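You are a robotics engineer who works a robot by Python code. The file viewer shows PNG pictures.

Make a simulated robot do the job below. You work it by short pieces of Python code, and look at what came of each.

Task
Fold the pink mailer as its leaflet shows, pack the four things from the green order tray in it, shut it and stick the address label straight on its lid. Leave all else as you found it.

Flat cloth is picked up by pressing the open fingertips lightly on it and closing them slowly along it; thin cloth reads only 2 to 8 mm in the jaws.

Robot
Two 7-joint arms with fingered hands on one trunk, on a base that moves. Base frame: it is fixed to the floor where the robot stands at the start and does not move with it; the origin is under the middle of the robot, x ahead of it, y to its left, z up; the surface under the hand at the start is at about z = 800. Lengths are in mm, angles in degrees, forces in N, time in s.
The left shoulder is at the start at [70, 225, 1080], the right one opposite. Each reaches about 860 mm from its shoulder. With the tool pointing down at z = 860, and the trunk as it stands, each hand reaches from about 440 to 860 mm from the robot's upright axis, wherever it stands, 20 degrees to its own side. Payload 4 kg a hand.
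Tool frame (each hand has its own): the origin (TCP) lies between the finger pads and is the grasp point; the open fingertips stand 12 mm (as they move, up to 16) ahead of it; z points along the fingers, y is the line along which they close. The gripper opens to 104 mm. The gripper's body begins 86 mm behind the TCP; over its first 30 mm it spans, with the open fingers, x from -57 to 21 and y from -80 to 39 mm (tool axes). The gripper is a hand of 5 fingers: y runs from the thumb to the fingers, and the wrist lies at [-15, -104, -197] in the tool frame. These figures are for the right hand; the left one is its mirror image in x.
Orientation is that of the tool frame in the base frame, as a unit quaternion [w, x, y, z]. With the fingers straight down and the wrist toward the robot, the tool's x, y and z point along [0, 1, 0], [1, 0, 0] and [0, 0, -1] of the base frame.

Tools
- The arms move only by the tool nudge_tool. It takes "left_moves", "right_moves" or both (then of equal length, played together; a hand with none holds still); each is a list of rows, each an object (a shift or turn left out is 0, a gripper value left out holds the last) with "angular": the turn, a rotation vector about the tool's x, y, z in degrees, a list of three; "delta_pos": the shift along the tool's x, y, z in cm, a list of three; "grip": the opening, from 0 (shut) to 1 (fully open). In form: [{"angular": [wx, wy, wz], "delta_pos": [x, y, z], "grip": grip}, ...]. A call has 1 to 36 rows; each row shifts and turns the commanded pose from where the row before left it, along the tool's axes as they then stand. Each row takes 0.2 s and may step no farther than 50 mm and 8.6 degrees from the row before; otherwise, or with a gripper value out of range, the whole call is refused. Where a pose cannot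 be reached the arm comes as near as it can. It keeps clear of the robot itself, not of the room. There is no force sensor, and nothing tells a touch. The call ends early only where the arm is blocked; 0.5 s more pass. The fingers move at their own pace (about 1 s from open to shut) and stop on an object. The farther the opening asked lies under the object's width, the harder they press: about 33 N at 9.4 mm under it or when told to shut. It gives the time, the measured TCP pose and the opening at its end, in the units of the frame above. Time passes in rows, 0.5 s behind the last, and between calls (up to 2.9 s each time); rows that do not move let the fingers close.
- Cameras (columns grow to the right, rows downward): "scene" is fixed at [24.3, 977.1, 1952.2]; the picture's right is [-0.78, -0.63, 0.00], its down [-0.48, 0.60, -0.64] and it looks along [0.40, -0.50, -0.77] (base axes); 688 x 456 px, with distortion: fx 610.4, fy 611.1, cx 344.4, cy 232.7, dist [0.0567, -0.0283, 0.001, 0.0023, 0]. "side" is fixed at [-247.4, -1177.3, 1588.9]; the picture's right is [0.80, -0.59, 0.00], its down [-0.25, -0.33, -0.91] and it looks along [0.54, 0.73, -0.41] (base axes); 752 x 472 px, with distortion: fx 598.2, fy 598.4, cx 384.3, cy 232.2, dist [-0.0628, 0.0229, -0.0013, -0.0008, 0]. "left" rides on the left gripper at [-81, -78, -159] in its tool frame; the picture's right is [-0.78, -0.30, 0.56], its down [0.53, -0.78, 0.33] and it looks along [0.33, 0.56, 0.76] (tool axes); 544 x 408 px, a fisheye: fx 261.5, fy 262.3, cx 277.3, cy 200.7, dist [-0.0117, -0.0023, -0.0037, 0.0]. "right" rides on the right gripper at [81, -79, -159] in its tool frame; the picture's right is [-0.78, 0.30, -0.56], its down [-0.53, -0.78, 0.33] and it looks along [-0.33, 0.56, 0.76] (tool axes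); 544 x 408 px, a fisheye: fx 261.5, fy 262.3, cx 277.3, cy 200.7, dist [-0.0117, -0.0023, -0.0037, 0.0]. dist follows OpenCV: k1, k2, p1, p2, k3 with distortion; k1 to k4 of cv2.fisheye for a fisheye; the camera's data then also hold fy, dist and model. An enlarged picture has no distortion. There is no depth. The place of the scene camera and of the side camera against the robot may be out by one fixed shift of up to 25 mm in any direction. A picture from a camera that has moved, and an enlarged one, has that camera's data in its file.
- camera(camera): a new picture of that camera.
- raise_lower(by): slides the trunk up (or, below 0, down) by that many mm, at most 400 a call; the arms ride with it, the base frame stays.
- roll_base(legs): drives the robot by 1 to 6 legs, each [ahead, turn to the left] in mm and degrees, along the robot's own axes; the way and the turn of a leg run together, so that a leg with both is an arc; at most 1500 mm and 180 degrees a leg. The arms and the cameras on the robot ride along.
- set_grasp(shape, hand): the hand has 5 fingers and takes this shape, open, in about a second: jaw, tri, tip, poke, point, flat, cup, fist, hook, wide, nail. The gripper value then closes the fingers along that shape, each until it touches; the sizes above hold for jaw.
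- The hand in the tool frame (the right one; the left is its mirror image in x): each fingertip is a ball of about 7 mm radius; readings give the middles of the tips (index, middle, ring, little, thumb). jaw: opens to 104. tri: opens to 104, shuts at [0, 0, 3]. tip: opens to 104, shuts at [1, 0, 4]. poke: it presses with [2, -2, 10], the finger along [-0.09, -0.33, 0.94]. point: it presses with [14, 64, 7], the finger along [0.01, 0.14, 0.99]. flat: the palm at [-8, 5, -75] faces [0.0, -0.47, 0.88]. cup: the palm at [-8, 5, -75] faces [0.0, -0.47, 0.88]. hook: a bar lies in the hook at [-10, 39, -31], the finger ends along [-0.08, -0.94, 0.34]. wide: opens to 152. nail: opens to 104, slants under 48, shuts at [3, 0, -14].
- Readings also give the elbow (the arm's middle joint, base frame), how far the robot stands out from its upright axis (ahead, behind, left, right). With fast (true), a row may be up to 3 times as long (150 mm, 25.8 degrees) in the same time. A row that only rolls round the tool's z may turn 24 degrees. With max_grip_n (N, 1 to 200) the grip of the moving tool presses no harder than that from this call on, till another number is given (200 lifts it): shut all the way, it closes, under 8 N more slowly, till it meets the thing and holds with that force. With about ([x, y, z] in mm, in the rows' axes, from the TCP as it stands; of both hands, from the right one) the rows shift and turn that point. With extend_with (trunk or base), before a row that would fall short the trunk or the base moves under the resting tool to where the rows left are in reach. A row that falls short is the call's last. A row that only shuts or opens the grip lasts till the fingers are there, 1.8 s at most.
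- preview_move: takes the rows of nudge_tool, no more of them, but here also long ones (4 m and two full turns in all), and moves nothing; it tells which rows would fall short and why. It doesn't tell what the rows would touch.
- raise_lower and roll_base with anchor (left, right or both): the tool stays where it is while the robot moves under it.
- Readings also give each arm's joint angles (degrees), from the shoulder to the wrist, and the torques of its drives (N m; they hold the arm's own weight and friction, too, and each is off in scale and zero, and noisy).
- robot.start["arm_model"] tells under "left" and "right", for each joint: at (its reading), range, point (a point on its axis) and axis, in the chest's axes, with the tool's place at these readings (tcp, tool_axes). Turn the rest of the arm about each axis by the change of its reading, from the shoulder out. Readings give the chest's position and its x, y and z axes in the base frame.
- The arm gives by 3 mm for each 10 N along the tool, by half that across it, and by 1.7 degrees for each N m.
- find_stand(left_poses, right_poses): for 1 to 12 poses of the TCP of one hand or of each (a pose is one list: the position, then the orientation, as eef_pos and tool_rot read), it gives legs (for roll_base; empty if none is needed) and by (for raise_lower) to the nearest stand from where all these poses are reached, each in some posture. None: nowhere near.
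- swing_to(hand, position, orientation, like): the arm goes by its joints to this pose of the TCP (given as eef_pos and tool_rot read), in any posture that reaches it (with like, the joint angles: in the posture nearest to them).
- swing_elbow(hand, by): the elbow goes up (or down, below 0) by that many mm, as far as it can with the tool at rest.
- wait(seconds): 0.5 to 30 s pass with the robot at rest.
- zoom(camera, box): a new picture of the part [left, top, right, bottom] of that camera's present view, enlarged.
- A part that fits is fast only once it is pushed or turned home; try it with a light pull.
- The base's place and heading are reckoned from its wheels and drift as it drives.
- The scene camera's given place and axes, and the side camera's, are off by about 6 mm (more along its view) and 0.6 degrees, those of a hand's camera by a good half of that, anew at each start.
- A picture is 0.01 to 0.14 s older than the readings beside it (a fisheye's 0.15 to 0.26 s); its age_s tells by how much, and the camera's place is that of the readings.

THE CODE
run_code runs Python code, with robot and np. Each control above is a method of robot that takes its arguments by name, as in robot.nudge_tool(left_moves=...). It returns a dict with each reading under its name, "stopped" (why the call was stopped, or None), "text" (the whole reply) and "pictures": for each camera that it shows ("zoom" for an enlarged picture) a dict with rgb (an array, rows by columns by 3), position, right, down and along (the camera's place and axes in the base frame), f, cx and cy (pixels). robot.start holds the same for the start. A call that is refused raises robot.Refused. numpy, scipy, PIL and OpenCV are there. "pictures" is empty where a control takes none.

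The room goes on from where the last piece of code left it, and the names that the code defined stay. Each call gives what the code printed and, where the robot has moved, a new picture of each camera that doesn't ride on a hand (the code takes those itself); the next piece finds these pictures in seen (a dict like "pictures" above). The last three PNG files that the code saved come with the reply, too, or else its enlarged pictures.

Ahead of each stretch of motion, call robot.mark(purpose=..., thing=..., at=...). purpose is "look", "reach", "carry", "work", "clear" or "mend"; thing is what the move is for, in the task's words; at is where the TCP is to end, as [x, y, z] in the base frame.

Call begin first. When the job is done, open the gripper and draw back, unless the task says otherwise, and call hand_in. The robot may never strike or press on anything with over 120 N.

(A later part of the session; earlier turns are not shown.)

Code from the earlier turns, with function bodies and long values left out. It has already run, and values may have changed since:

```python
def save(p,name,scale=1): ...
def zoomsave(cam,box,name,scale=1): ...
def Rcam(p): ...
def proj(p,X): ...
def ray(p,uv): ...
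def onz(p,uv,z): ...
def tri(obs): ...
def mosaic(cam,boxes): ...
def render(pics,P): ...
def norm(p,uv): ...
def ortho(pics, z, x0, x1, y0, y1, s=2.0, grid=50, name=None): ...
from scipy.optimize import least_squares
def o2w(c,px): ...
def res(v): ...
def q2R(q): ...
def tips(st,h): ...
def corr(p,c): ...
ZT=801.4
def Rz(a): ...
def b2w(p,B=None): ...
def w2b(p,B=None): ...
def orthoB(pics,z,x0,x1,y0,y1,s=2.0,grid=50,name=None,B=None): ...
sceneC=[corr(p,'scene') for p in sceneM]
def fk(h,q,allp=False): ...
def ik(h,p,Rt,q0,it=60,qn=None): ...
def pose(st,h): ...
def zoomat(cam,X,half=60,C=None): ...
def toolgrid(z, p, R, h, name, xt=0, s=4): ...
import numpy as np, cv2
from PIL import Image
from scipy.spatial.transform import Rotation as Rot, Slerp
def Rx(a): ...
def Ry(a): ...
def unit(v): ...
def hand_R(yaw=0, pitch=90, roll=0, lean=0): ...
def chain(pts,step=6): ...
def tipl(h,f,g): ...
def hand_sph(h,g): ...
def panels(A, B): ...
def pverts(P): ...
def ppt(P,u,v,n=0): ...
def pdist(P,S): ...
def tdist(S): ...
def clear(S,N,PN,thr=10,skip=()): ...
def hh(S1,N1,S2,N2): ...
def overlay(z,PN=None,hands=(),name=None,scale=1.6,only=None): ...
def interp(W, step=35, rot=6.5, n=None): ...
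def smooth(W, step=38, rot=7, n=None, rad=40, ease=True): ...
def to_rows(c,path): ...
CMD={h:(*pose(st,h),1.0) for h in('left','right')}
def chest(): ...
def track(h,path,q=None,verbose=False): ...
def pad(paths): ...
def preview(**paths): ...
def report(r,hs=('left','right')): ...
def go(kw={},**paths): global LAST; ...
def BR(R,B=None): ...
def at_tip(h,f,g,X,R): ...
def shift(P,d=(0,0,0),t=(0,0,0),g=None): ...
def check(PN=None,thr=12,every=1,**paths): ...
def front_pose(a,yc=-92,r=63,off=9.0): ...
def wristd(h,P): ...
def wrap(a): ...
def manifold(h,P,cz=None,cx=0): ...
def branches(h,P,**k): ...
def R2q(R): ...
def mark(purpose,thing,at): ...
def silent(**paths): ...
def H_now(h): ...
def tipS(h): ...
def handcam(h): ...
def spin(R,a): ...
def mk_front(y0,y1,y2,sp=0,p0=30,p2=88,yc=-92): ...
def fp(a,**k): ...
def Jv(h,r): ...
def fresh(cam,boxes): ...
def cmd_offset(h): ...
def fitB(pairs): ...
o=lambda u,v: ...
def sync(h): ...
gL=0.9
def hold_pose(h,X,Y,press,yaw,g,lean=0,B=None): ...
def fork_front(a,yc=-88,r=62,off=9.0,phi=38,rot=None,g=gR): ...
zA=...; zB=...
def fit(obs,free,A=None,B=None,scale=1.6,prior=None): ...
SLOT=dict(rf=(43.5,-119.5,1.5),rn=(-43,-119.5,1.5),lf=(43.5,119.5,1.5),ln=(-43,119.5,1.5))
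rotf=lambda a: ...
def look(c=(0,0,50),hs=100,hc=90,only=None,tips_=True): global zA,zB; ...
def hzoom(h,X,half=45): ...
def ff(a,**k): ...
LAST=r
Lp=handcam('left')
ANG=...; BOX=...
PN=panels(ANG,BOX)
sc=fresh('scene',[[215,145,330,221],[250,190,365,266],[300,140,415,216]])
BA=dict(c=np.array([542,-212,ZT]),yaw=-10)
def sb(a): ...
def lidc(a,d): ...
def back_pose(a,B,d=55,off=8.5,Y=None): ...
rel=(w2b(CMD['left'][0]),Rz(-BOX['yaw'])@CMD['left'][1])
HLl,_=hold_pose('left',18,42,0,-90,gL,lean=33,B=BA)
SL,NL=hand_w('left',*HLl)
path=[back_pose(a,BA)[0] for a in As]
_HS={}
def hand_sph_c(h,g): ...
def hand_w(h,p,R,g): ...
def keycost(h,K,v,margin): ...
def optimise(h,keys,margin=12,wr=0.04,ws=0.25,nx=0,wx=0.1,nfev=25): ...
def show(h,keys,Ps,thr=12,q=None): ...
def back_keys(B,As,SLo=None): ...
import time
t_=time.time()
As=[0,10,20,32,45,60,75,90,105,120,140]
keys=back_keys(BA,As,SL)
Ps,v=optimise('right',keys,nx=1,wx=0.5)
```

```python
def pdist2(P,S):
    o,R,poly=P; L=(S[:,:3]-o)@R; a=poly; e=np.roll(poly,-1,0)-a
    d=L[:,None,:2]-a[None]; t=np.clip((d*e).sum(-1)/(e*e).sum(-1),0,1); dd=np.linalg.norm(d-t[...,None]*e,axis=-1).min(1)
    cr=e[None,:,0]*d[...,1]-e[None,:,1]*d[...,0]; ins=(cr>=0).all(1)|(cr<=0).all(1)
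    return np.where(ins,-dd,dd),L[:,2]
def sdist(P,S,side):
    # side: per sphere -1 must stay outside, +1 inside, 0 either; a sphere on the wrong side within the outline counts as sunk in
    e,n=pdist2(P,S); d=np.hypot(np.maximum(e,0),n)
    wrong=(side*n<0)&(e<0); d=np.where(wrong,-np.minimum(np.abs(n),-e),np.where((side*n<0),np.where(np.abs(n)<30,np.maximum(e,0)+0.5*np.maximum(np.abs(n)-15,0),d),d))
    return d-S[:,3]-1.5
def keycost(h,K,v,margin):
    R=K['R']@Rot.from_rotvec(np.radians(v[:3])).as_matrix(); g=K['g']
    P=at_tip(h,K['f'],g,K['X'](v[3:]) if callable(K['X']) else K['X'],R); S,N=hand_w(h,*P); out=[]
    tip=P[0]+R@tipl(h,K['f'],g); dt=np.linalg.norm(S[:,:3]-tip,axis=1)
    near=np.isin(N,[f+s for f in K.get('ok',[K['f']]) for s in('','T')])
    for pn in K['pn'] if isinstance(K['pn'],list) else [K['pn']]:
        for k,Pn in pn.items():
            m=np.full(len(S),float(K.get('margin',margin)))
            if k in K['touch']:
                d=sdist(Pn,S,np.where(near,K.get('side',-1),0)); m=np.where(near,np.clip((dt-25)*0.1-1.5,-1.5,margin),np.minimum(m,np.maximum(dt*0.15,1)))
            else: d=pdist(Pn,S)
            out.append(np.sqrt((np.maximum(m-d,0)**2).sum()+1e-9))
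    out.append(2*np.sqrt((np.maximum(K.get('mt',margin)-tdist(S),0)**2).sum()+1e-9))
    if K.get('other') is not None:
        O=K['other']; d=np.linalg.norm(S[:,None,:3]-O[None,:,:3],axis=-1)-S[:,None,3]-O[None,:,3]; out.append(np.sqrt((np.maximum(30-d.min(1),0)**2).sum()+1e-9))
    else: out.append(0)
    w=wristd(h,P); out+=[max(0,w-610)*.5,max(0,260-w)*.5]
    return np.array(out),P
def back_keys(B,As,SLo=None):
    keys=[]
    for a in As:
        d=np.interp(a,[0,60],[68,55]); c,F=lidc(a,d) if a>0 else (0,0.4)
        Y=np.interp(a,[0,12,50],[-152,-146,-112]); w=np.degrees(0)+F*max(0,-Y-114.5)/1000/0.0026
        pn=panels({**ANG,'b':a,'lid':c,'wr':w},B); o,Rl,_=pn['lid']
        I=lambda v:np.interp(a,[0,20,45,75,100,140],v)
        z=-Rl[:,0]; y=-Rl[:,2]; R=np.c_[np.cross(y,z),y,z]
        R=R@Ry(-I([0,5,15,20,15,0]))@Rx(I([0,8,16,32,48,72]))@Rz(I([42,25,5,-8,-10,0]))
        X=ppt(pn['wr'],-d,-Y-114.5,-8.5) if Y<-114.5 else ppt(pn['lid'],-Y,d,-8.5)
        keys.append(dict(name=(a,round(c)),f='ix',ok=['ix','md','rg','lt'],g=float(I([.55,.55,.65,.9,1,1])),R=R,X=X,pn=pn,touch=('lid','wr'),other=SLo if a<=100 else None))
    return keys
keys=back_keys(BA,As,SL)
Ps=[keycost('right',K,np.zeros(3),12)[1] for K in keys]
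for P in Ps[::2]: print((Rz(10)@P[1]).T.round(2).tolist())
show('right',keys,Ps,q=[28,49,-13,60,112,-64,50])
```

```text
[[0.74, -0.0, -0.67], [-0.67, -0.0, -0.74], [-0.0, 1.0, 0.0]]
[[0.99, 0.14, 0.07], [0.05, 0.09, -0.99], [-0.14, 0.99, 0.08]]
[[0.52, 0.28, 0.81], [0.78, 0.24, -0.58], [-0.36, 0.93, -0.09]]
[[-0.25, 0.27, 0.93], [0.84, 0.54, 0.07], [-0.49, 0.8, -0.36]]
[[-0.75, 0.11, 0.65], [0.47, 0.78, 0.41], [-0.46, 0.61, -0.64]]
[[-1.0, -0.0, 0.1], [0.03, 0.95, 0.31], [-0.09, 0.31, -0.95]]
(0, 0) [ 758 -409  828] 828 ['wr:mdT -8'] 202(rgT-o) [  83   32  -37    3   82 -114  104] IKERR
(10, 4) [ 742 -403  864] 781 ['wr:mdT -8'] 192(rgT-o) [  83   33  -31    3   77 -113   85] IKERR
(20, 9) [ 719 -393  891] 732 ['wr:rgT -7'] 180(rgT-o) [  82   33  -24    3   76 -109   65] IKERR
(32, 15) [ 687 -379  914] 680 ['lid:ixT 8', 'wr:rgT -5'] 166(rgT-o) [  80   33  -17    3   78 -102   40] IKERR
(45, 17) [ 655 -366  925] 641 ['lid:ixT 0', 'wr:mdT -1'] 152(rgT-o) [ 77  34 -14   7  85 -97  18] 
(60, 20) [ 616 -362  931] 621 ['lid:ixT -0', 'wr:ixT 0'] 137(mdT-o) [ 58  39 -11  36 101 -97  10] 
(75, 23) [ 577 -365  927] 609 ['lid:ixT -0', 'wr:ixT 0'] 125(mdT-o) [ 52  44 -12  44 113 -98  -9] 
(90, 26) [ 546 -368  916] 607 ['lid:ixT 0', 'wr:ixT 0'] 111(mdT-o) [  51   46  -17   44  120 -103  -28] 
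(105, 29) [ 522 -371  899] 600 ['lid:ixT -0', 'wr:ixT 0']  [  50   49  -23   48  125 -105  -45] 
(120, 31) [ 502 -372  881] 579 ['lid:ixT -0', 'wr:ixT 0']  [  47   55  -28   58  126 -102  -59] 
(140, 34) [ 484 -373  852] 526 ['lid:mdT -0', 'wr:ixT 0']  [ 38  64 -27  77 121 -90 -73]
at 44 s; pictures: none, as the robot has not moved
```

```python
def back_keys(B,As,SLo=None):
    keys=[]
    for a in As:
        d=np.interp(a,[0,60],[68,55]); c,F=lidc(a,d) if a>0 else (0,0.4)
        Y=np.interp(a,[0,12,50],[-152,-146,-112]); w=F*max(0,-Y-114.5)/1000/0.0026
        pn=panels({**ANG,'b':a,'lid':c,'wr':w},B); o,Rl,_=pn['lid']
        I=lambda v:np.interp(a,[0,20,45,75,100,140],v)
        z=-Rl[:,0]; y=-Rl[:,2]; R=np.c_[np.cross(y,z),y,z]
        R=R@Ry(-I([0,5,15,15,10,0]))@Rx(I([0,8,16,30,46,72]))@Rz(-I([42,32,18,8,3,0]))
        X=ppt(pn['wr'],-d,-Y-114.5,-8.5) if Y<-114.5 else ppt(pn['lid'],-Y,d,-8.5)
        keys.append(dict(name=(a,round(c)),f='ix',ok=['ix','md','rg','lt'],g=float(I([.55,.55,.65,.9,1,1])),R=R,X=X,pn=pn,touch=('lid','wr'),other=SLo if a<=100 else None))
    return keys
keys=back_keys(BA,As,SL)
Ps=[keycost('right',K,np.zeros(3),12)[1] for K in keys]
show('right',keys,Ps,q=[28,49,-13,60,112,-64,50])
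Ps,v=optimise('right',keys,ws=0.4); print(v.round())
show('right',keys,Ps,q=[28,49,-13,60,112,-64,50])
```

```text
(0, 0) [ 712 -401  820] 666 ['wr:ixT 0'] 181(thT-o) [ 69  32 -21   3  97 -81  30] IKERR
(10, 4) [ 705 -398  846] 664 ['wr:ixT 0'] 175(thT-o) [ 69  33 -14   3  98 -83  21] IKERR
(20, 9) [ 694 -390  868] 662 ['wr:ixT 0'] 166(thT-o) [ 68  33 -10   3  99 -87  12] IKERR
(32, 15) [ 674 -380  891] 657 ['lid:ixT 8', 'wr:ixT -0'] 154(thT-o) [ 70  34  -9   3  99 -92   2] IKERR
(45, 17) [ 651 -368  910] 644 ['lid:ixT 0', 'wr:ixT 0'] 144(thT-o) [ 73  34 -10   3  96 -96  -6] IKERR
(60, 20) [ 615 -363  921] 627 ['lid:ixT -0', 'wr:ixT 0'] 137(mdT-o) [ 169  -22  -20    3   84 -104 -171] IKERR
(75, 23) [ 577 -364  924] 609 ['lid:ixT -0', 'wr:ixT 0'] 123(mdT-o) [ 169  -22  -18    3   85 -112 -171] IKERR
(90, 26) [ 545 -366  915] 606 ['lid:ixT 0', 'wr:ixT 0'] 110(mdT-o) [ 169  -22  -12    3   91 -114 -171] IKERR
(105, 29) [ 519 -369  900] 597 ['lid:ixT -0', 'wr:ixT 0']  [ 169  -22   -8    3   94 -108 -171] IKERR
(120, 31) [ 501 -371  880] 579 ['lid:ixT -0', 'wr:ixT 0']  [ 169  -22  -12    3   90 -102 -171] IKERR
(140, 34) [ 484 -373  852] 526 ['lid:mdT -0', 'wr:ixT 0']  [ 169  -22  -17    3   85 -112 -171] IKERR
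[[-13.   2.  -5.]
 [-13.   2.  -5.]
 [-12.   3.  -5.]
 [-11.   5.  -4.]
 [ -9.   6.  -4.]
 [ -7.   6.  -4.]
 [ -7.   6.  -4.]
 [ -6.   6.  -4.]
 [ -5.   5.  -3.]
 [ -4.   5.  -3.]
 [ -4.   5.  -3.]]
(0, 0) [ 712 -392  817] 610 ['wr:ix -1'] 166(thT-o) [ 47  40 -21  43  97 -60  50] 
(10, 4) [ 705 -389  844] 610 ['wr:ixT 0', 'table:rgT 12'] 160(thT-o) [ 45  39 -13  43 101 -62  40] 
(20, 9) [ 693 -383  866] 610 ['wr:ixT -0'] 151(thT-o) [ 44  36  -4  43 104 -66  29] 
(32, 15) [ 673 -372  888] 610 ['lid:ixT 8', 'wr:ixT -0'] 138(thT-o) [ 44  35   2  43 105 -74  18] 
(45, 17) [ 650 -361  906] 610 ['lid:ixT 0', 'wr:ixT 0'] 130(thT-o) [ 45  35   3  43 105 -82  11] 
(60, 20) [ 614 -357  916] 607 ['lid:ixT -0', 'wr:ixT 0'] 127(thT-o) [ 44  35   6  45 109 -89   1] 
(75, 23) [ 576 -358  918] 600 ['lid:ixT -0', 'wr:ixT 0'] 122(mdT-o) [ 41  37   5  48 114 -95  -9] 
(90, 26) [ 545 -361  909] 608 ['lid:ixT 0', 'wr:ixT 0'] 108(mdT-o) [  44   40   -3   44  120 -103  -25] 
(105, 29) [ 519 -366  894] 610 ['lid:ixT -0', 'wr:ixT 0']  [  47   44  -14   43  125 -108  -43] 
(120, 31) [ 503 -369  875] 599 ['lid:mdT -0', 'wr:ixT 0']  [  48   50  -26   49  128 -108  -60] 
(140, 34) [ 488 -372  848] 553 ['lid:mdT -1', 'wr:ixT 0', 'ir:thT 12']  [ 44  59 -32  68 124 -97 -76]
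at 44 s; pictures: none, as the robot has not moved
```

```python
_kc=keycost
def bend(h,P):
    c,Rc=chest(); s=1 if h=='left' else -1; w=P[0]+P[1]@[15*s,-104.4,-197.2]; u=unit(w-(c+Rc@[69.8,225*s,0])); return np.degrees(np.arccos(u@(P[1]@[0,.6,.8])))
def keycost(h,K,v,margin):
    o,P=_kc(h,K,v,margin); w=wristd(h,P); extra=np.degrees(np.arccos(min(1,w/641)))*0.6
    return np.r_[o,max(0,w-595)*.3,max(0,bend(h,P)+extra-95)*.6],P
BA=dict(c=np.array([530,-210,ZT]),yaw=-10)
HLl,_=hold_pose('left',18,42,0,-90,gL,lean=33,B=BA); SL,NL=hand_w('left',*HLl)
keys=back_keys(BA,As,SL)
Ps,v=optimise('right',keys,ws=0.4); print(v.round())
show('right',keys,Ps,q=[28,49,-13,60,112,-64,50])
for P in Ps[::2]: print((Rz(10)@P[1]).T.round(2).tolist())
```

```text
[[-15.   2.  -4.]
 [-15.  -2.  -3.]
 [-14.  -1.  -2.]
 [-12.   1.  -1.]
 [ -9.   3.   0.]
 [ -8.   1.   2.]
 [ -7.  -7.   6.]
 [ -5. -21.  12.]
 [ -7. -33.  14.]
 [  7. -40.  15.]
 [ 14. -43.  18.]]
(0, 0) [ 700 -389  818] 596 ['wr:ix -2'] 166(thT-o) [ 45  43 -23  50  96 -58  57] 
(10, 4) [ 693 -387  845] 595 ['wr:ixT 0', 'table:rgT 12'] 159(thT-o) [ 43  43 -17  51  98 -61  46] 
(20, 9) [ 682 -380  868] 595 ['wr:ixT -0'] 151(thT-o) [ 41  40  -8  51 103 -65  36] 
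(32, 15) [ 662 -370  891] 595 ['lid:ixT 8', 'wr:ixT -0'] 139(thT-o) [ 41  38  -2  51 105 -72  25] 
(45, 17) [ 638 -360  909] 597 ['lid:ixT 0', 'wr:ixT 0'] 132(thT-o) [ 43  38  -1  50 105 -81  18] 
(60, 20) [ 601 -355  921] 583 ['lid:ixT -0', 'wr:ixT 0'] 130(thT-o) [ 39  40   2  56 109 -85  10] 
(75, 23) [ 561 -355  927] 554 ['lid:ixT -0', 'wr:ixT 0'] 125(mdT-o) [ 35  46   1  68 109 -86   3] 
(90, 26) [ 525 -357  924] 506 ['lid:ixT 0', 'wr:ixT 0'] 112(ixT-o) [ 27  54   1  83 107 -82  -6] 
(105, 29) [ 495 -358  905] 440 ['lid:ixT -0', 'wr:ixT 0']  [  8  56  14 100 102 -72 -21] 
(120, 31) [ 474 -366  894] 394 ['lid:ixT -0', 'wr:ixT 0']  [  1  61  18 111  93 -71 -35] 
(140, 34) [ 449 -365  865] 312 ['efr:th 11', 'lid:ixT -0', 'wr:ixT 0']  [-17  53  29 129  72 -62 -49] 
[[0.7, -0.02, 0.72], [0.69, -0.26, -0.68], [0.2, 0.97, -0.17]]
[[0.46, 0.01, 0.89], [0.88, -0.07, -0.46], [0.06, 1.0, -0.04]]
[[0.19, 0.12, 0.97], [0.96, 0.19, -0.21], [-0.21, 0.97, -0.08]]
[[-0.21, 0.34, 0.92], [0.92, 0.39, 0.06], [-0.33, 0.86, -0.39]]
[[-0.69, 0.63, 0.35], [0.72, 0.59, 0.36], [0.02, 0.51, -0.86]]
[[-0.75, 0.39, -0.53], [0.38, 0.91, 0.15], [0.54, -0.09, -0.83]]
at 44 s; pictures: none, as the robot has not moved
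```

```python
def carryB(P,B0,B1):
    R=Rz(B1['yaw']-B0['yaw']); return (B1['c']+R@(P[0]-B0['c']),R@P[1],P[2])
def lerpB(B0,B1,t,ty=None): return dict(c=B0['c']+(B1['c']-B0['c'])*t,yaw=B0['yaw']+(B1['yaw']-B0['yaw'])*(t if ty is None else ty))
n=18
ts=np.clip((np.arange(1,n+1)-3)/(n-3),0,1); ts=ts*ts*(3-2*ts)*.6+ts*.4
Bs=[lerpB(BOX,BA,t,max(0,(t-.12)/.88)) for t in ts]
pL=[carryB(CMD['left'],BOX,B) for B in Bs]
pre=shift(Ps[0],d=BR(np.eye(3),BA)@[0,-52,4])
w1=shift(CMD['right'],d=[-25,-25,70])
Rm=Rot.from_matrix([w1[1],pre[1]]); Rm=Slerp([0,1],Rm)
w2=(np.array([590,-400,950.]),Rm(.55).as_matrix(),.55); w3=(pre[0]+[-5,-18,60],Rm(.95).as_matrix(),.55)
pR=smooth([CMD['right'],w1,w2,w3,pre],n=n,rad=25)
check(lambda i:panels(ANG,Bs[i]),left=pL,right=pR,thr=15)
print(silent(left=pL,right=pR)); print(silent(right=pR+Ps))
```

```text
0 hh 108(ix-ixT) | l [622 -78 803] ['base:rgT -7', 'table:thT -8'] q[ 65  -1 -48  51  71 -75 -48] | r [ 518 -219  888] [] q[ 12  71 -24 118  90 -16  16]
 1 hh 131(ix-ixT) | l [622 -78 803] ['base:rgT -7', 'table:thT -8'] q[ 65   0 -50  51  73 -74 -47] | r [ 507 -230  918] [] q[ 10  77 -19 120  97 -15  15]
 2 hh 158(ix-ixT) | l [622 -78 803] ['base:rgT -7', 'table:thT -8'] q[ 66   0 -52  51  74 -74 -47] | r [ 505 -250  942] [] q[  3  82 -10 120 109 -16  11]
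 3 hh 168(ix-ixT) | l [619 -81 803] ['base:rgT -7', 'table:thT -8'] q[ 66   0 -54  52  75 -73 -46] | r [ 517 -271  944] [] q[  2  80  -7 116 112 -20  12]
 4 hh 178(md-ixT) | l [615 -85 803] ['base:rgT -7', 'table:thT -8'] q[ 66   1 -55  53  76 -72 -45] | r [ 530 -293  945] [] q[  4  78  -6 112 113 -25  16]
 5 hh 186(md-ixT) | l [611 -91 803] ['base:rgT -7', 'table:thT -8'] q[ 67   1 -57  53  77 -71 -44] | r [ 542 -315  946] [] q[  7  76  -6 107 113 -30  20]
 6 hh 196(md-ixT) | l [607 -97 803] ['base:rgT -7', 'table:thT -8'] q[ 67   0 -58  53  79 -71 -45] | r [ 554 -336  947] [] q[ 10  74  -6 102 113 -35  24]
 7 hh 207(md-ixT) | l [ 602 -105  803] ['base:rgT -7', 'table:thT -8'] q[ 68   0 -60  52  81 -71 -46] | r [ 566 -358  948] [] q[ 14  72  -8  97 112 -40  29]
 8 hh 213(md-thT) | l [ 597 -113  803] ['base:rgT -7', 'table:thT -8'] q[ 69  -1 -61  51  82 -71 -47] | r [ 578 -379  949] [] q[ 19  70  -9  92 112 -45  33]
 9 hh 217(md-thT) | l [ 591 -121  803] ['base:rgT -7', 'table:thT -8'] q[ 69  -2 -62  51  84 -71 -49] | r [ 592 -399  947] [] q[ 24  67 -11  86 110 -50  37]
10 hh 213(md-thT) | l [ 586 -129  803] ['base:rgT -7', 'table:thT -8'] q[ 70  -3 -63  50  85 -71 -50] | r [ 608 -411  937] [] q[ 29  64 -13  80 108 -54  41]
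11 hh 211(md-thT) | l [ 581 -138  803] ['base:rgT -7', 'table:thT -8'] q[ 70  -4 -65  49  87 -71 -51] | r [ 626 -422  925] [] q[ 34  61 -16  73 105 -57  44]
12 hh 212(md-thT) | l [ 575 -146  803] ['base:rgT -7', 'table:thT -8'] q[ 71  -5 -66  48  88 -71 -53] | r [ 644 -433  912] [] q[ 39  57 -18  66 103 -60  47]
13 hh 215(rg-thT) | l [ 571 -153  803] ['base:rgT -7', 'table:thT -8'] q[ 72  -6 -67  47  90 -71 -54] | r [ 662 -444  900] [] q[ 44  54 -19  58 101 -63  49]
14 hh 221(rg-thT) | l [ 566 -160  803] ['base:rgT -7', 'table:thT -8'] q[ 72  -7 -68  46  91 -71 -55] | r [ 679 -454  886] [] q[ 50  50 -21  48  99 -66  50]
15 hh 211(lt-thT) | l [ 562 -166  803] ['base:rgT -7', 'table:thT -8'] q[ 73  -8 -69  45  92 -70 -56] | r [ 689 -451  855] [] q[ 51  47 -21  42  98 -66  49]
16 hh 199(lt-thT) | l [ 559 -171  803] ['base:rgT -7', 'table:thT -8'] q[ 73  -9 -70  44  94 -70 -57] | r [ 691 -444  832] [] q[ 49  45 -21  40  98 -65  49]
17 hh 194(ltT-thT) | l [ 557 -174  803] ['base:rgT -7', 'table:thT -8'] q[ 74 -10 -71  43  95 -70 -58] | r [ 691 -441  822] ['wr:ixT 13'] q[ 49  44 -20  39  97 -64  48]
every row is in reach
every row is in reach
at 44 s; pictures: scene, side
```

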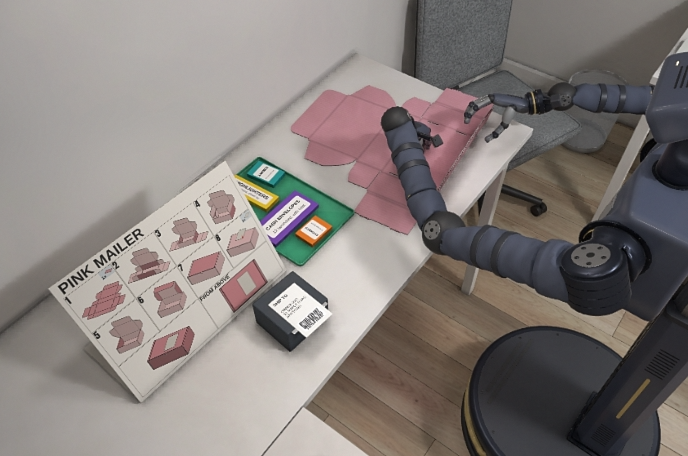

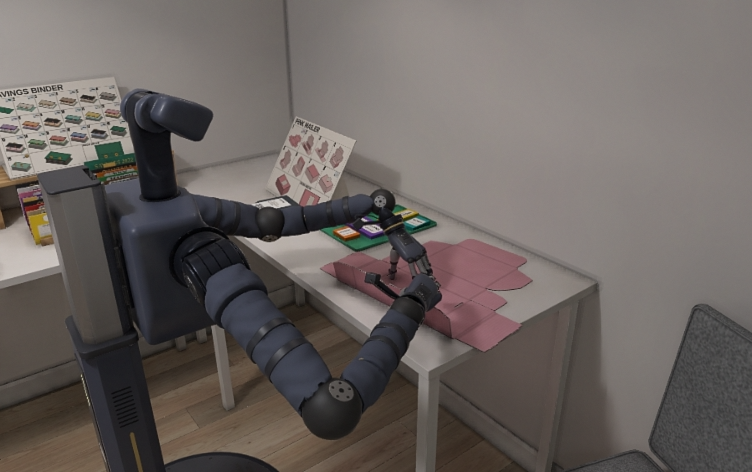

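```python
mark('carry','pink mailer blank',pL[-1][0])
r=go(left=pL,right=pR)
print(r['left_joint torques'],r['left_fingertips'])
BOX=dict(BA)
look((80,-60,30),hs=110,hc=100)
Lp=handcam('left'); Lp['scale']=2.2; overlay(Lp,panels(ANG,BOX),[],'c.png',scale=2.2);
```

```text
t 49.0 rows 18 chest [-0.6, 0.6, 1080.3]
left at [ 559.3 -174.6  812.7] err [ 2.4 -0.2  9.2] rot err [-0.6 -0.2  0.4] open 92.2 q [ 75.  -9. -72.  44.  96. -70. -57.] elbow [ 381.  156. 1001.]
right at [ 691.7 -440.2  823.4] err [0.4 0.5 1.1] rot err [-0.3 -0.1 -0.2] open 56.3 q [ 51.  48. -33.  40. 108. -60.  48.] elbow [ 256. -463.  946.]
[8.98, -4.11, 0.61, 0.83, 0.12, -0.15, -0.06] [[-6.5, 54.3, 3.9], [10.8, 54.5, 3.6], [26.6, 53.6, 0.7], [42.8, 51.5, -15.9], [1.2, -56.3, 2.4]]
at 49 s; pictures: scene, side, a.png, b.png, c.png
```

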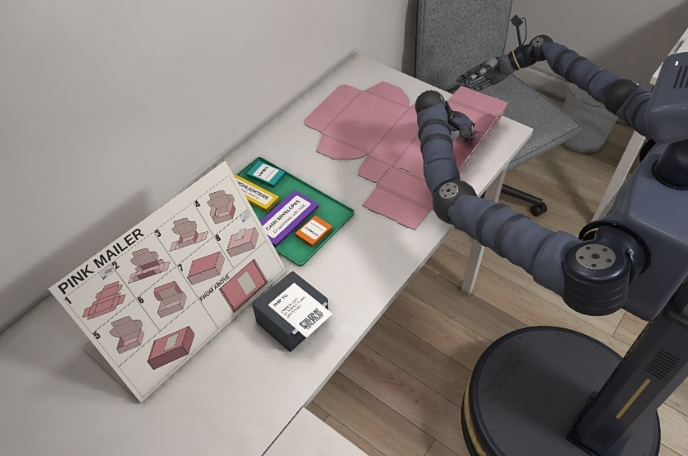

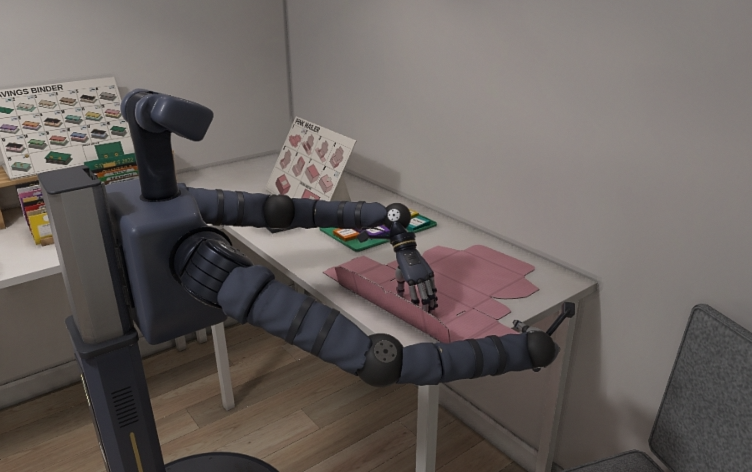

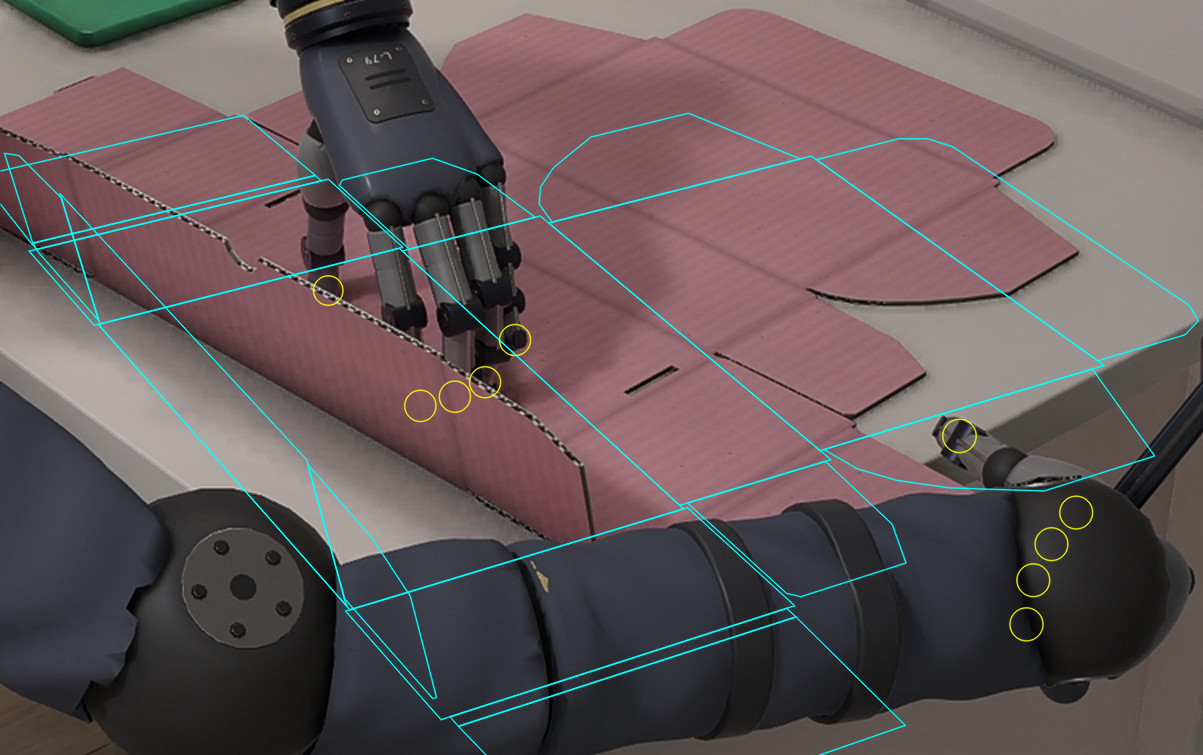

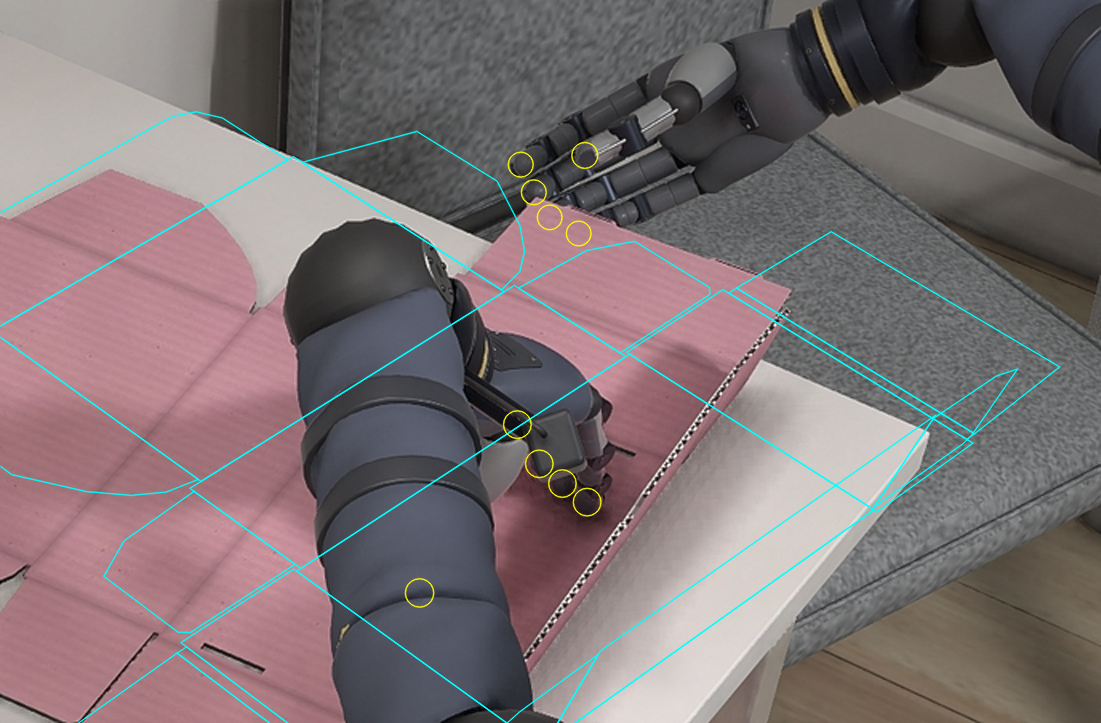

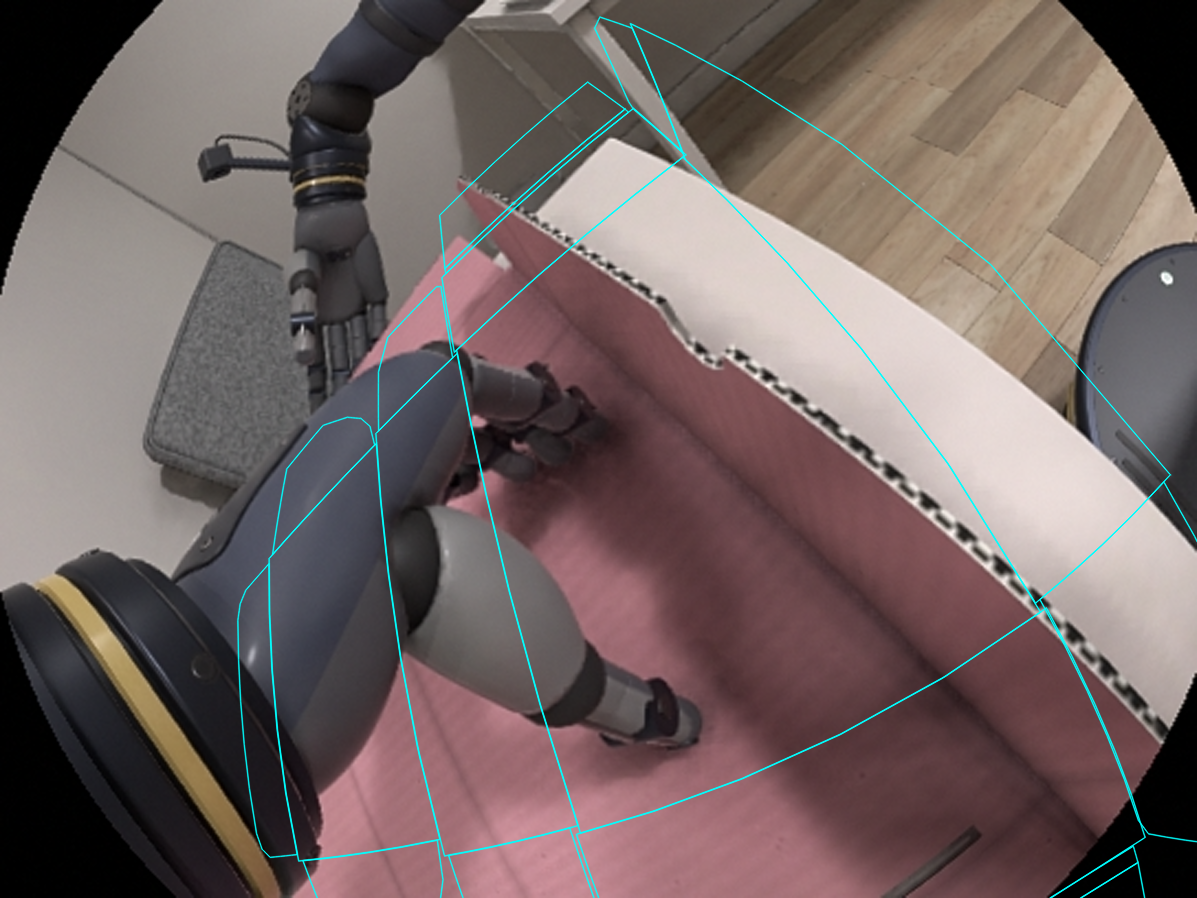

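```python
BOX=dict(c=np.array([590,-150,ZT]),yaw=4)
ANG,BOX=fit([(zA,'base',SLOT['rf'],(651,380)),(zB,'base',SLOT['ln'],(233,657)),(zA,'lid',(114.5,159,1.5),(997,181)),(zA,'lid',(-114.5,159,1.5),(656,38)),
 (zA,'wr',(-129,69,1.5),(1077,250)),(zA,'il',(76,76.5,1.5),(124,68)),(zB,'wr',(-129,69,1.5),(112,170)),(zB,'ir',(76,76.5,1.5),(790,293)),(zA,'efr',(61,77.5),(581,464))],['x','y','yaw','f'])
PN=panels(ANG,BOX); overlay(zA,PN,[],'a.png'); overlay(zB,PN,[],'b.png')
print(w2b(tips(LAST,'left')),w2b(tips(LAST,'right')),clear(*hand_w('right',*CMD['right']),PN,40),clear(*hand_w('left',*shift(CMD['left'],(0,0,9))),PN,40))
z=zoomat('scene',tips(LAST,'left')[0],40); save(z,'c.png',1.6)
```

```text
{'x': 605.2, 'y': -136.2, 'yaw': 3.7, 'f': 73.0} res [ 9.  59.9  9.3 16.4  6.9 20.2 10.4 12.7 13.6]
[[-69.3  -85.96   8.87]
 [-52.7  -90.84   9.26]
 [-37.24 -94.18  12.21]
 [-21.03 -96.1   28.83]
 [-31.85  18.39   7.35]] [[  94.12 -320.71    2.41]
 [  82.53 -318.14   -9.91]
 [  70.91 -319.01  -22.65]
 [  55.73 -328.31  -33.07]
 [  46.19 -291.47   46.47]] ['ir:mdT 26'] ['base:thT -2', 'f:ixT 3', 'efr:ixT 31', 'or:rgT 23', 'table:thT 1']
at 49 s; pictures: a.png, b.png, c.png
```

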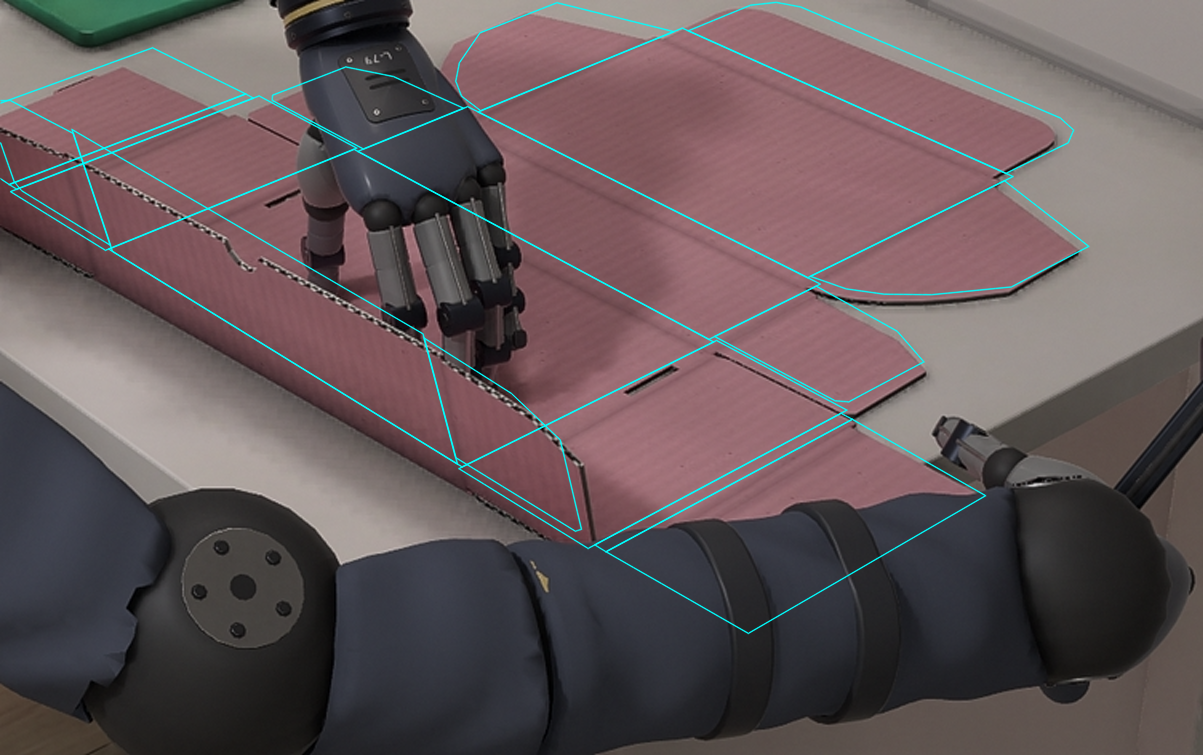

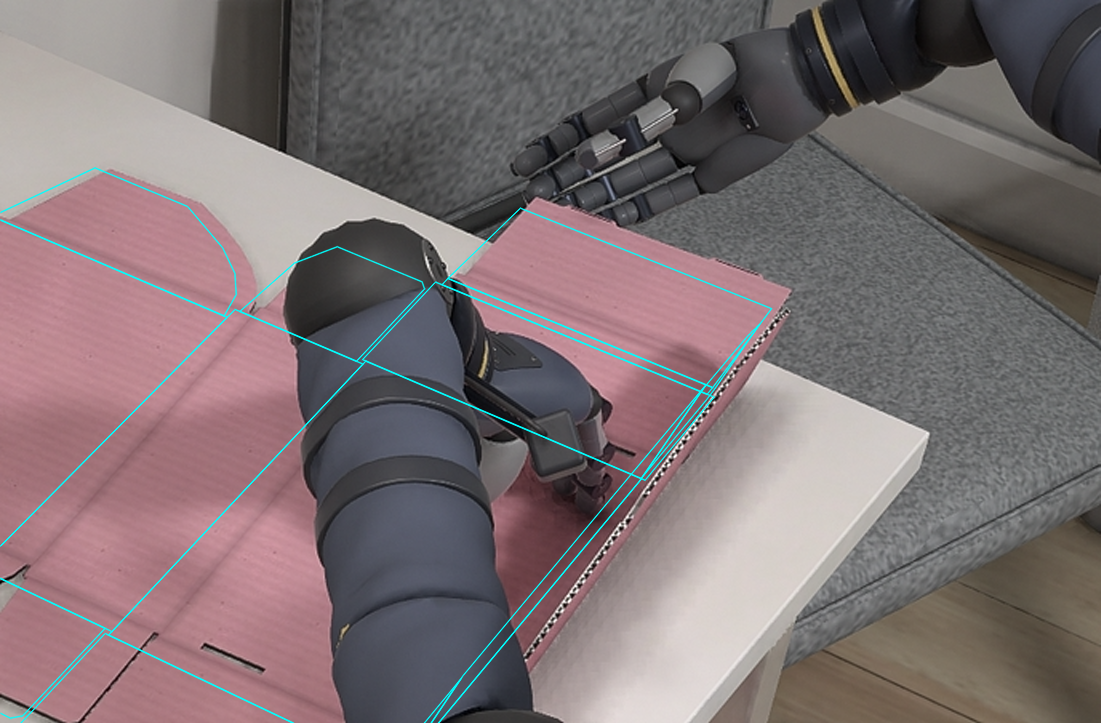

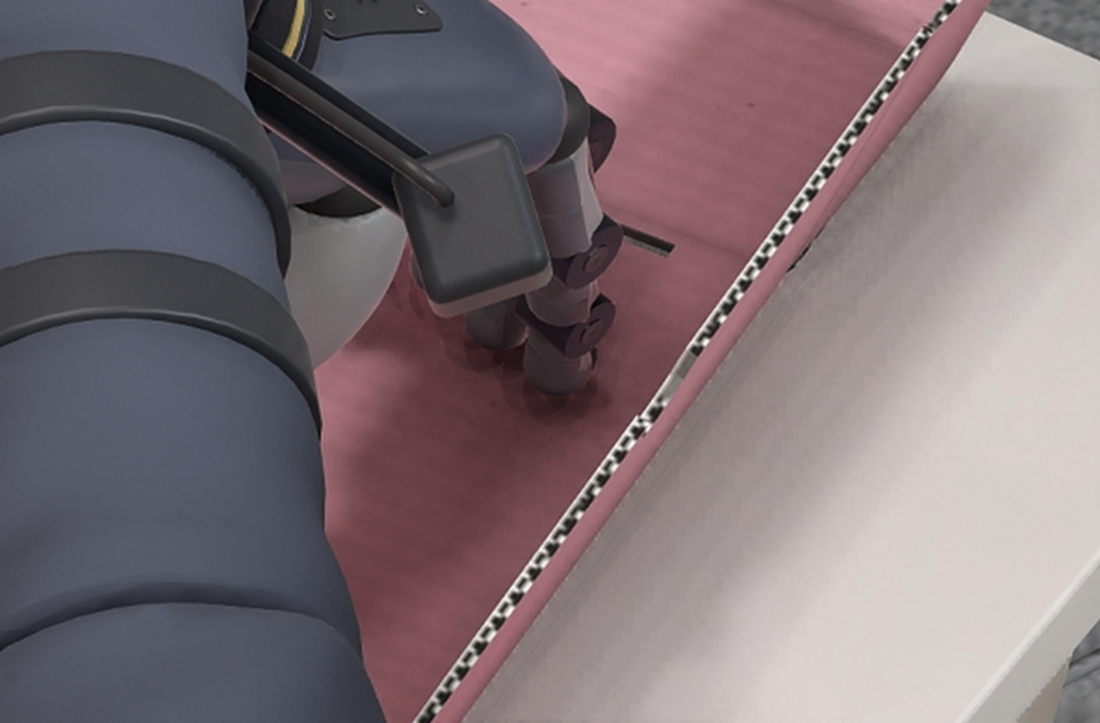

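```python
ANG,BOX=fit([(zA,'base',SLOT['rf'],(651,380)),(zB,'base',SLOT['lf'],(233,657)),(zA,'lid',(114.5,159,1.5),(997,181)),(zA,'lid',(-114.5,159,1.5),(656,38)),
 (zA,'wr',(-129,69,1.5),(1077,250)),(zA,'il',(76,76.5,1.5),(124,68)),(zB,'wr',(-129,69,1.5),(112,170)),(zB,'ir',(76,76.5,1.5),(790,293)),(zA,'efr',(61,77.5),(581,464))],['x','y','yaw','f'])
PN=panels(ANG,BOX); overlay(zA,PN,[],'a.png'); overlay(zB,PN,[],'b.png')
print(w2b(tips(LAST,'left')))
def pinch_front(B,Y=25,r=52,g=0.0,a=None):
    a=ANG['f'] if a is None else a
    R=BR(hand_R(yaw=0,pitch=a),B); X=ppt(panels({**ANG,'f':a},B)['f'],Y,r,0); return (X-R@[0,0,3.5],R,g)
G=pinch_front(BOX,g=0.5); Gup=shift(G,t=(0,0,-55))
up=shift(CMD['left'],(8,8,60),g=.7); up2=(shift(up,(-10,25,50))[0],BR(hand_R(yaw=-60,pitch=86)),.5)
pL=smooth([CMD['left'],shift(CMD['left'],(6,0,30)),up2,shift(Gup,(0,0,8)),G],step=30,rad=16)
check(PN,left=pL,thr=14); print(silent(left=pL))
```

```text
{'x': 589.3, 'y': -151.6, 'yaw': 6.2, 'f': 74.4} res [0.4 1.3 0.7 0.8 1.4 0.9 1.3 1.9 0.3]
[[-55.48 -69.28   8.87]
 [-39.11 -74.88   9.26]
 [-23.81 -78.9   12.21]
 [ -7.71 -81.52  28.83]
 [-13.5   33.33   7.35]]
 0 hh 192(ltT-thT) | l [ 560 -174  817] ['base:thT 2', 'table:thT 5'] q[ 75  -9 -72  43  97 -71 -58]
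 1 hh 195(ltT-thT) | l [ 562 -172  840] [] q[ 77  -7 -73  48  96 -69 -51]
 2 hh 206(ltT-thT) | l [ 561 -167  851] [] q[ 78  -3 -74  56  94 -65 -40]
 3 hh 215(rg-thT) | l [ 560 -163  862] [] q[ 79   0 -75  63  90 -62 -29]
 4 hh 225(rg-thT) | l [ 559 -158  872] [] q[ 80   3 -77  68  86 -60 -18]
 5 hh 235(md-thT) | l [ 558 -154  883] [] q[ 81   5 -78  73  82 -59  -6]
 6 hh 246(md-thT) | l [ 557 -149  894] [] q[ 83   6 -79  78  77 -58   5]
 7 hh 257(md-thT) | l [ 556 -145  905] [] q[ 84   8 -80  81  72 -59  16]
 8 hh 266(ixT-thT) | l [ 553 -141  913] [] q[ 85   8 -80  85  67 -61  27]
 9 hh 271(ixT-thT) | l [ 545 -141  914] [] q[ 86   9 -82  90  60 -63  39]
10 hh 275(ixT-thT) | l [ 536 -141  914] [] q[ 87   8 -83  94  54 -67  50]
11 hh 280(ixT-thT) | l [ 528 -140  915] [] q[ 87   7 -84  97  49 -72  60]
12 hh 286(ixT-thT) | l [ 519 -140  915] [] q[ 88   6 -86  99  45 -78  69]
13 hh 292(ixT-thT) | l [ 511 -140  916] [] q[ 89   4 -87 100  43 -83  78]
14 hh 298(ixT-thT) | l [ 502 -140  916] [] q[ 91   1 -90 101  42 -88  87]
15 hh 305(ixT-thT) | l [ 494 -139  916] [] q[ 94  -2 -92 101  43 -93  95]
16 hh 312(ixT-thT) | l [ 485 -139  917] [] q[ 97  -5 -96 101  46 -97 104]
17 hh 318(ixT-thT) | l [ 478 -139  911] [] q[100  -8 -99  99  50 -99 113]
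18 hh 311(ixT-thT) | l [ 485 -138  884] [] q[  99   -9 -104   98   49  -96  116]
19 hh 307(ix-thT) | l [ 489 -137  865] [] q[  98   -9 -106   97   48  -95  117]
20 hh 305(ix-thT) | l [ 491 -137  856] [] q[  96   -9 -106   97   46  -95  117]
every row is in reach
at 49 s; pictures: scene, side, a.png, b.png
```

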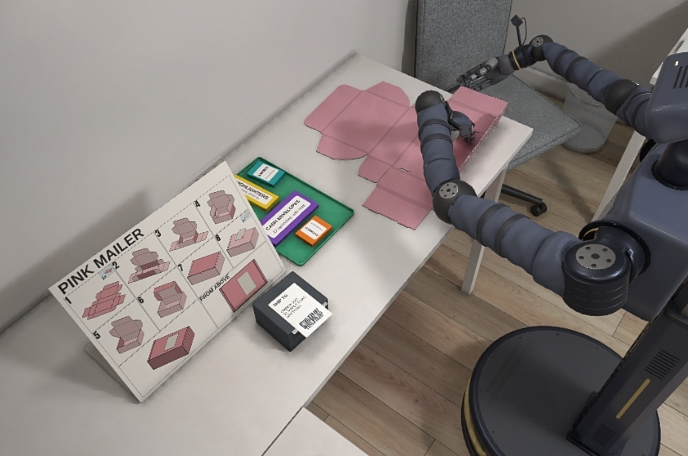

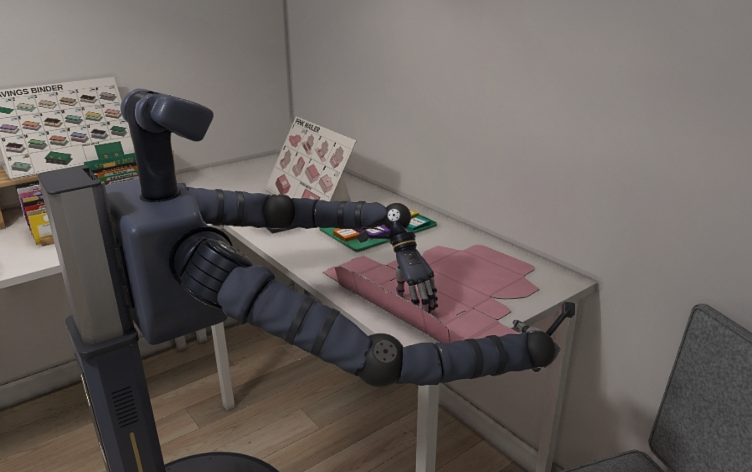

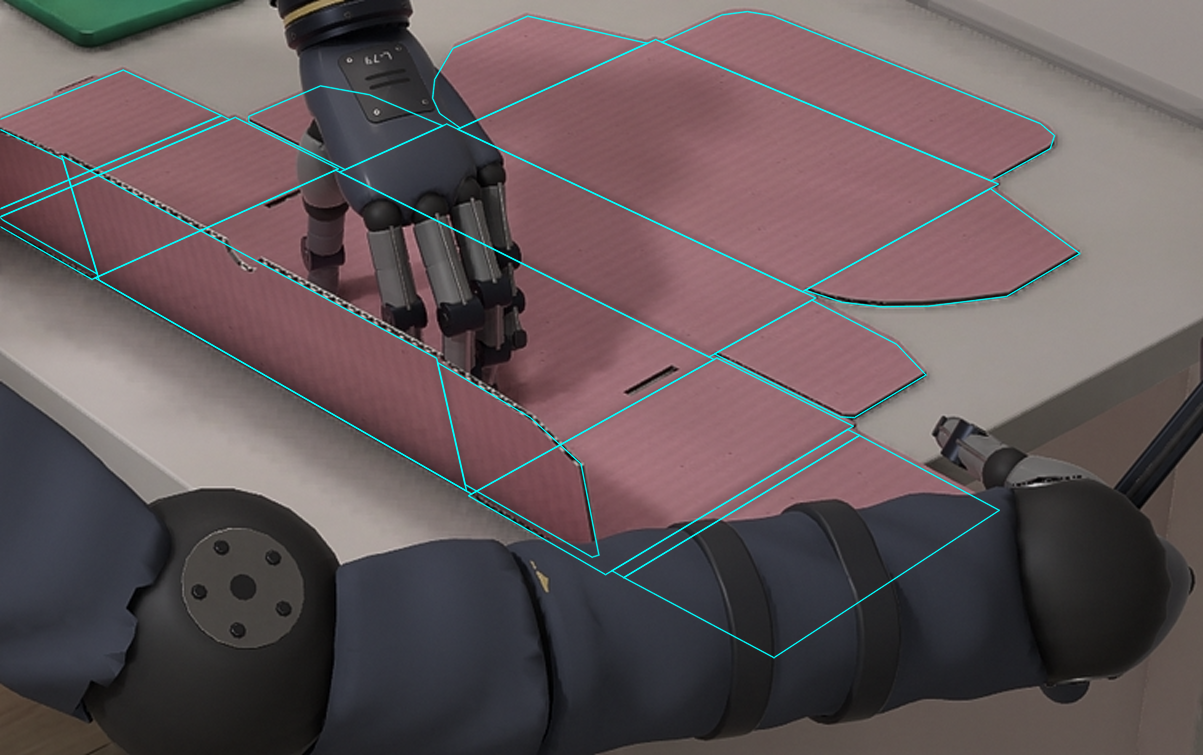

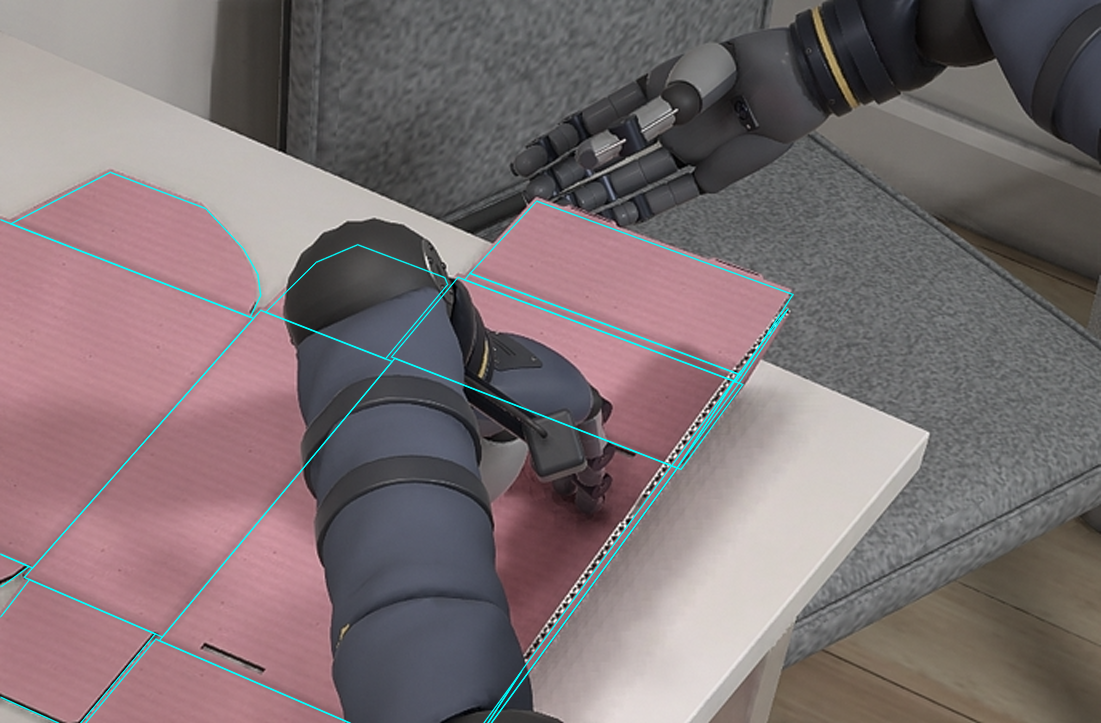

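```python
def pinch_front(B,Y=22,r=56,g=0.0,a=None,phi=28):
    a=ANG['f'] if a is None else a; t=np.radians(a); ph=np.radians(phi)
    y=np.array([np.sin(t),0,np.cos(t)]); z=np.array([np.cos(t),0,-np.sin(t)])*np.cos(ph)+np.array([0,-1,0])*np.sin(ph)
    R=BR(np.c_[np.cross(y,z),y,z],B); X=ppt(panels({**ANG,'f':a},B)['f'],Y,r,0); return (X-R@[0,0,3.5],R,g)
G=pinch_front(BOX,g=0.4); Gup=shift(G,t=(0,0,-35),d=(0,0,25))
up2=(CMD['left'][0]+[-10,25,110],BR(hand_R(yaw=-65,pitch=80)),.5)
pL=smooth([CMD['left'],shift(CMD['left'],(6,0,30)),up2,Gup,G],step=34,rad=16,rot=7.8)
check(PN,left=pL,thr=14,every=2); print(silent(left=pL))
n=12; ts=np.arange(1,n+1)/n; ts=ts*ts*(3-2*ts)*.6+ts*.4
Bs=[dict(c=BOX['c']+(BA['c']-BOX['c'])*[t,t**1.7,0],yaw=BOX['yaw']+(BA['yaw']-BOX['yaw'])*t) for t in ts]
drag=[carryB((G[0],G[1],0.),BOX,B) for B in Bs]
SR,NR=hand_w('right',*CMD['right'])
print([clear(SR,NR,panels(ANG,B),14) for B in Bs]); print(silent(left=pL+drag)); print(track('left',pL+drag)[-1])
```

```text
0 hh 192(ltT-thT) | l [ 560 -174  819] ['base:thT 4', 'table:thT 7'] q[ 76  -9 -72  43  97 -71 -57]
 2 hh 209(rg-thT) | l [ 559 -168  856] [] q[ 77  -1 -74  60  93 -63 -37]
 4 hh 233(rg-thT) | l [ 553 -159  881] [] q[ 79   6 -76  75  83 -56 -12]
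 6 hh 257(md-thT) | l [ 548 -151  907] [] q[ 81  10 -78  86  70 -55  14]
 8 hh 272(ixT-thT) | l [ 535 -145  914] [] q[ 80  13 -78  96  55 -57  39]
10 hh 287(ixT-thT) | l [ 521 -139  914] [] q[ 76  15 -77 104  41 -63  61]
12 hh 303(ixT-thT) | l [ 506 -133  914] [] q[ 72  14 -76 111  29 -73  79]
14 hh 320(ixT-thT) | l [ 491 -127  914] [] q[ 70  12 -77 116  20 -85  94]
16 hh 319(ixT-thT) | l [ 485 -130  890] [] q[ 66   9 -80 115  13 -91 105]
18 hh 306(ixT-thT) | l [ 490 -139  860] [] q[ 63   8 -82 112   9 -88 106]
every row is in reach
[[], [], [], [], [], [], [], [], [], [], [], ['wr:ixT 13']]
every row is in reach
(array([ 59.27,   9.06, -80.81, 116.42,  11.29, -78.3 ,  94.8 ]), np.float64(0.001369722025124209), np.float64(0.0006601751743765927), array([353.91, 257.74, 915.3 ]), array([313.65, -40.42, 992.63]))
at 49 s; pictures: scene, side
```

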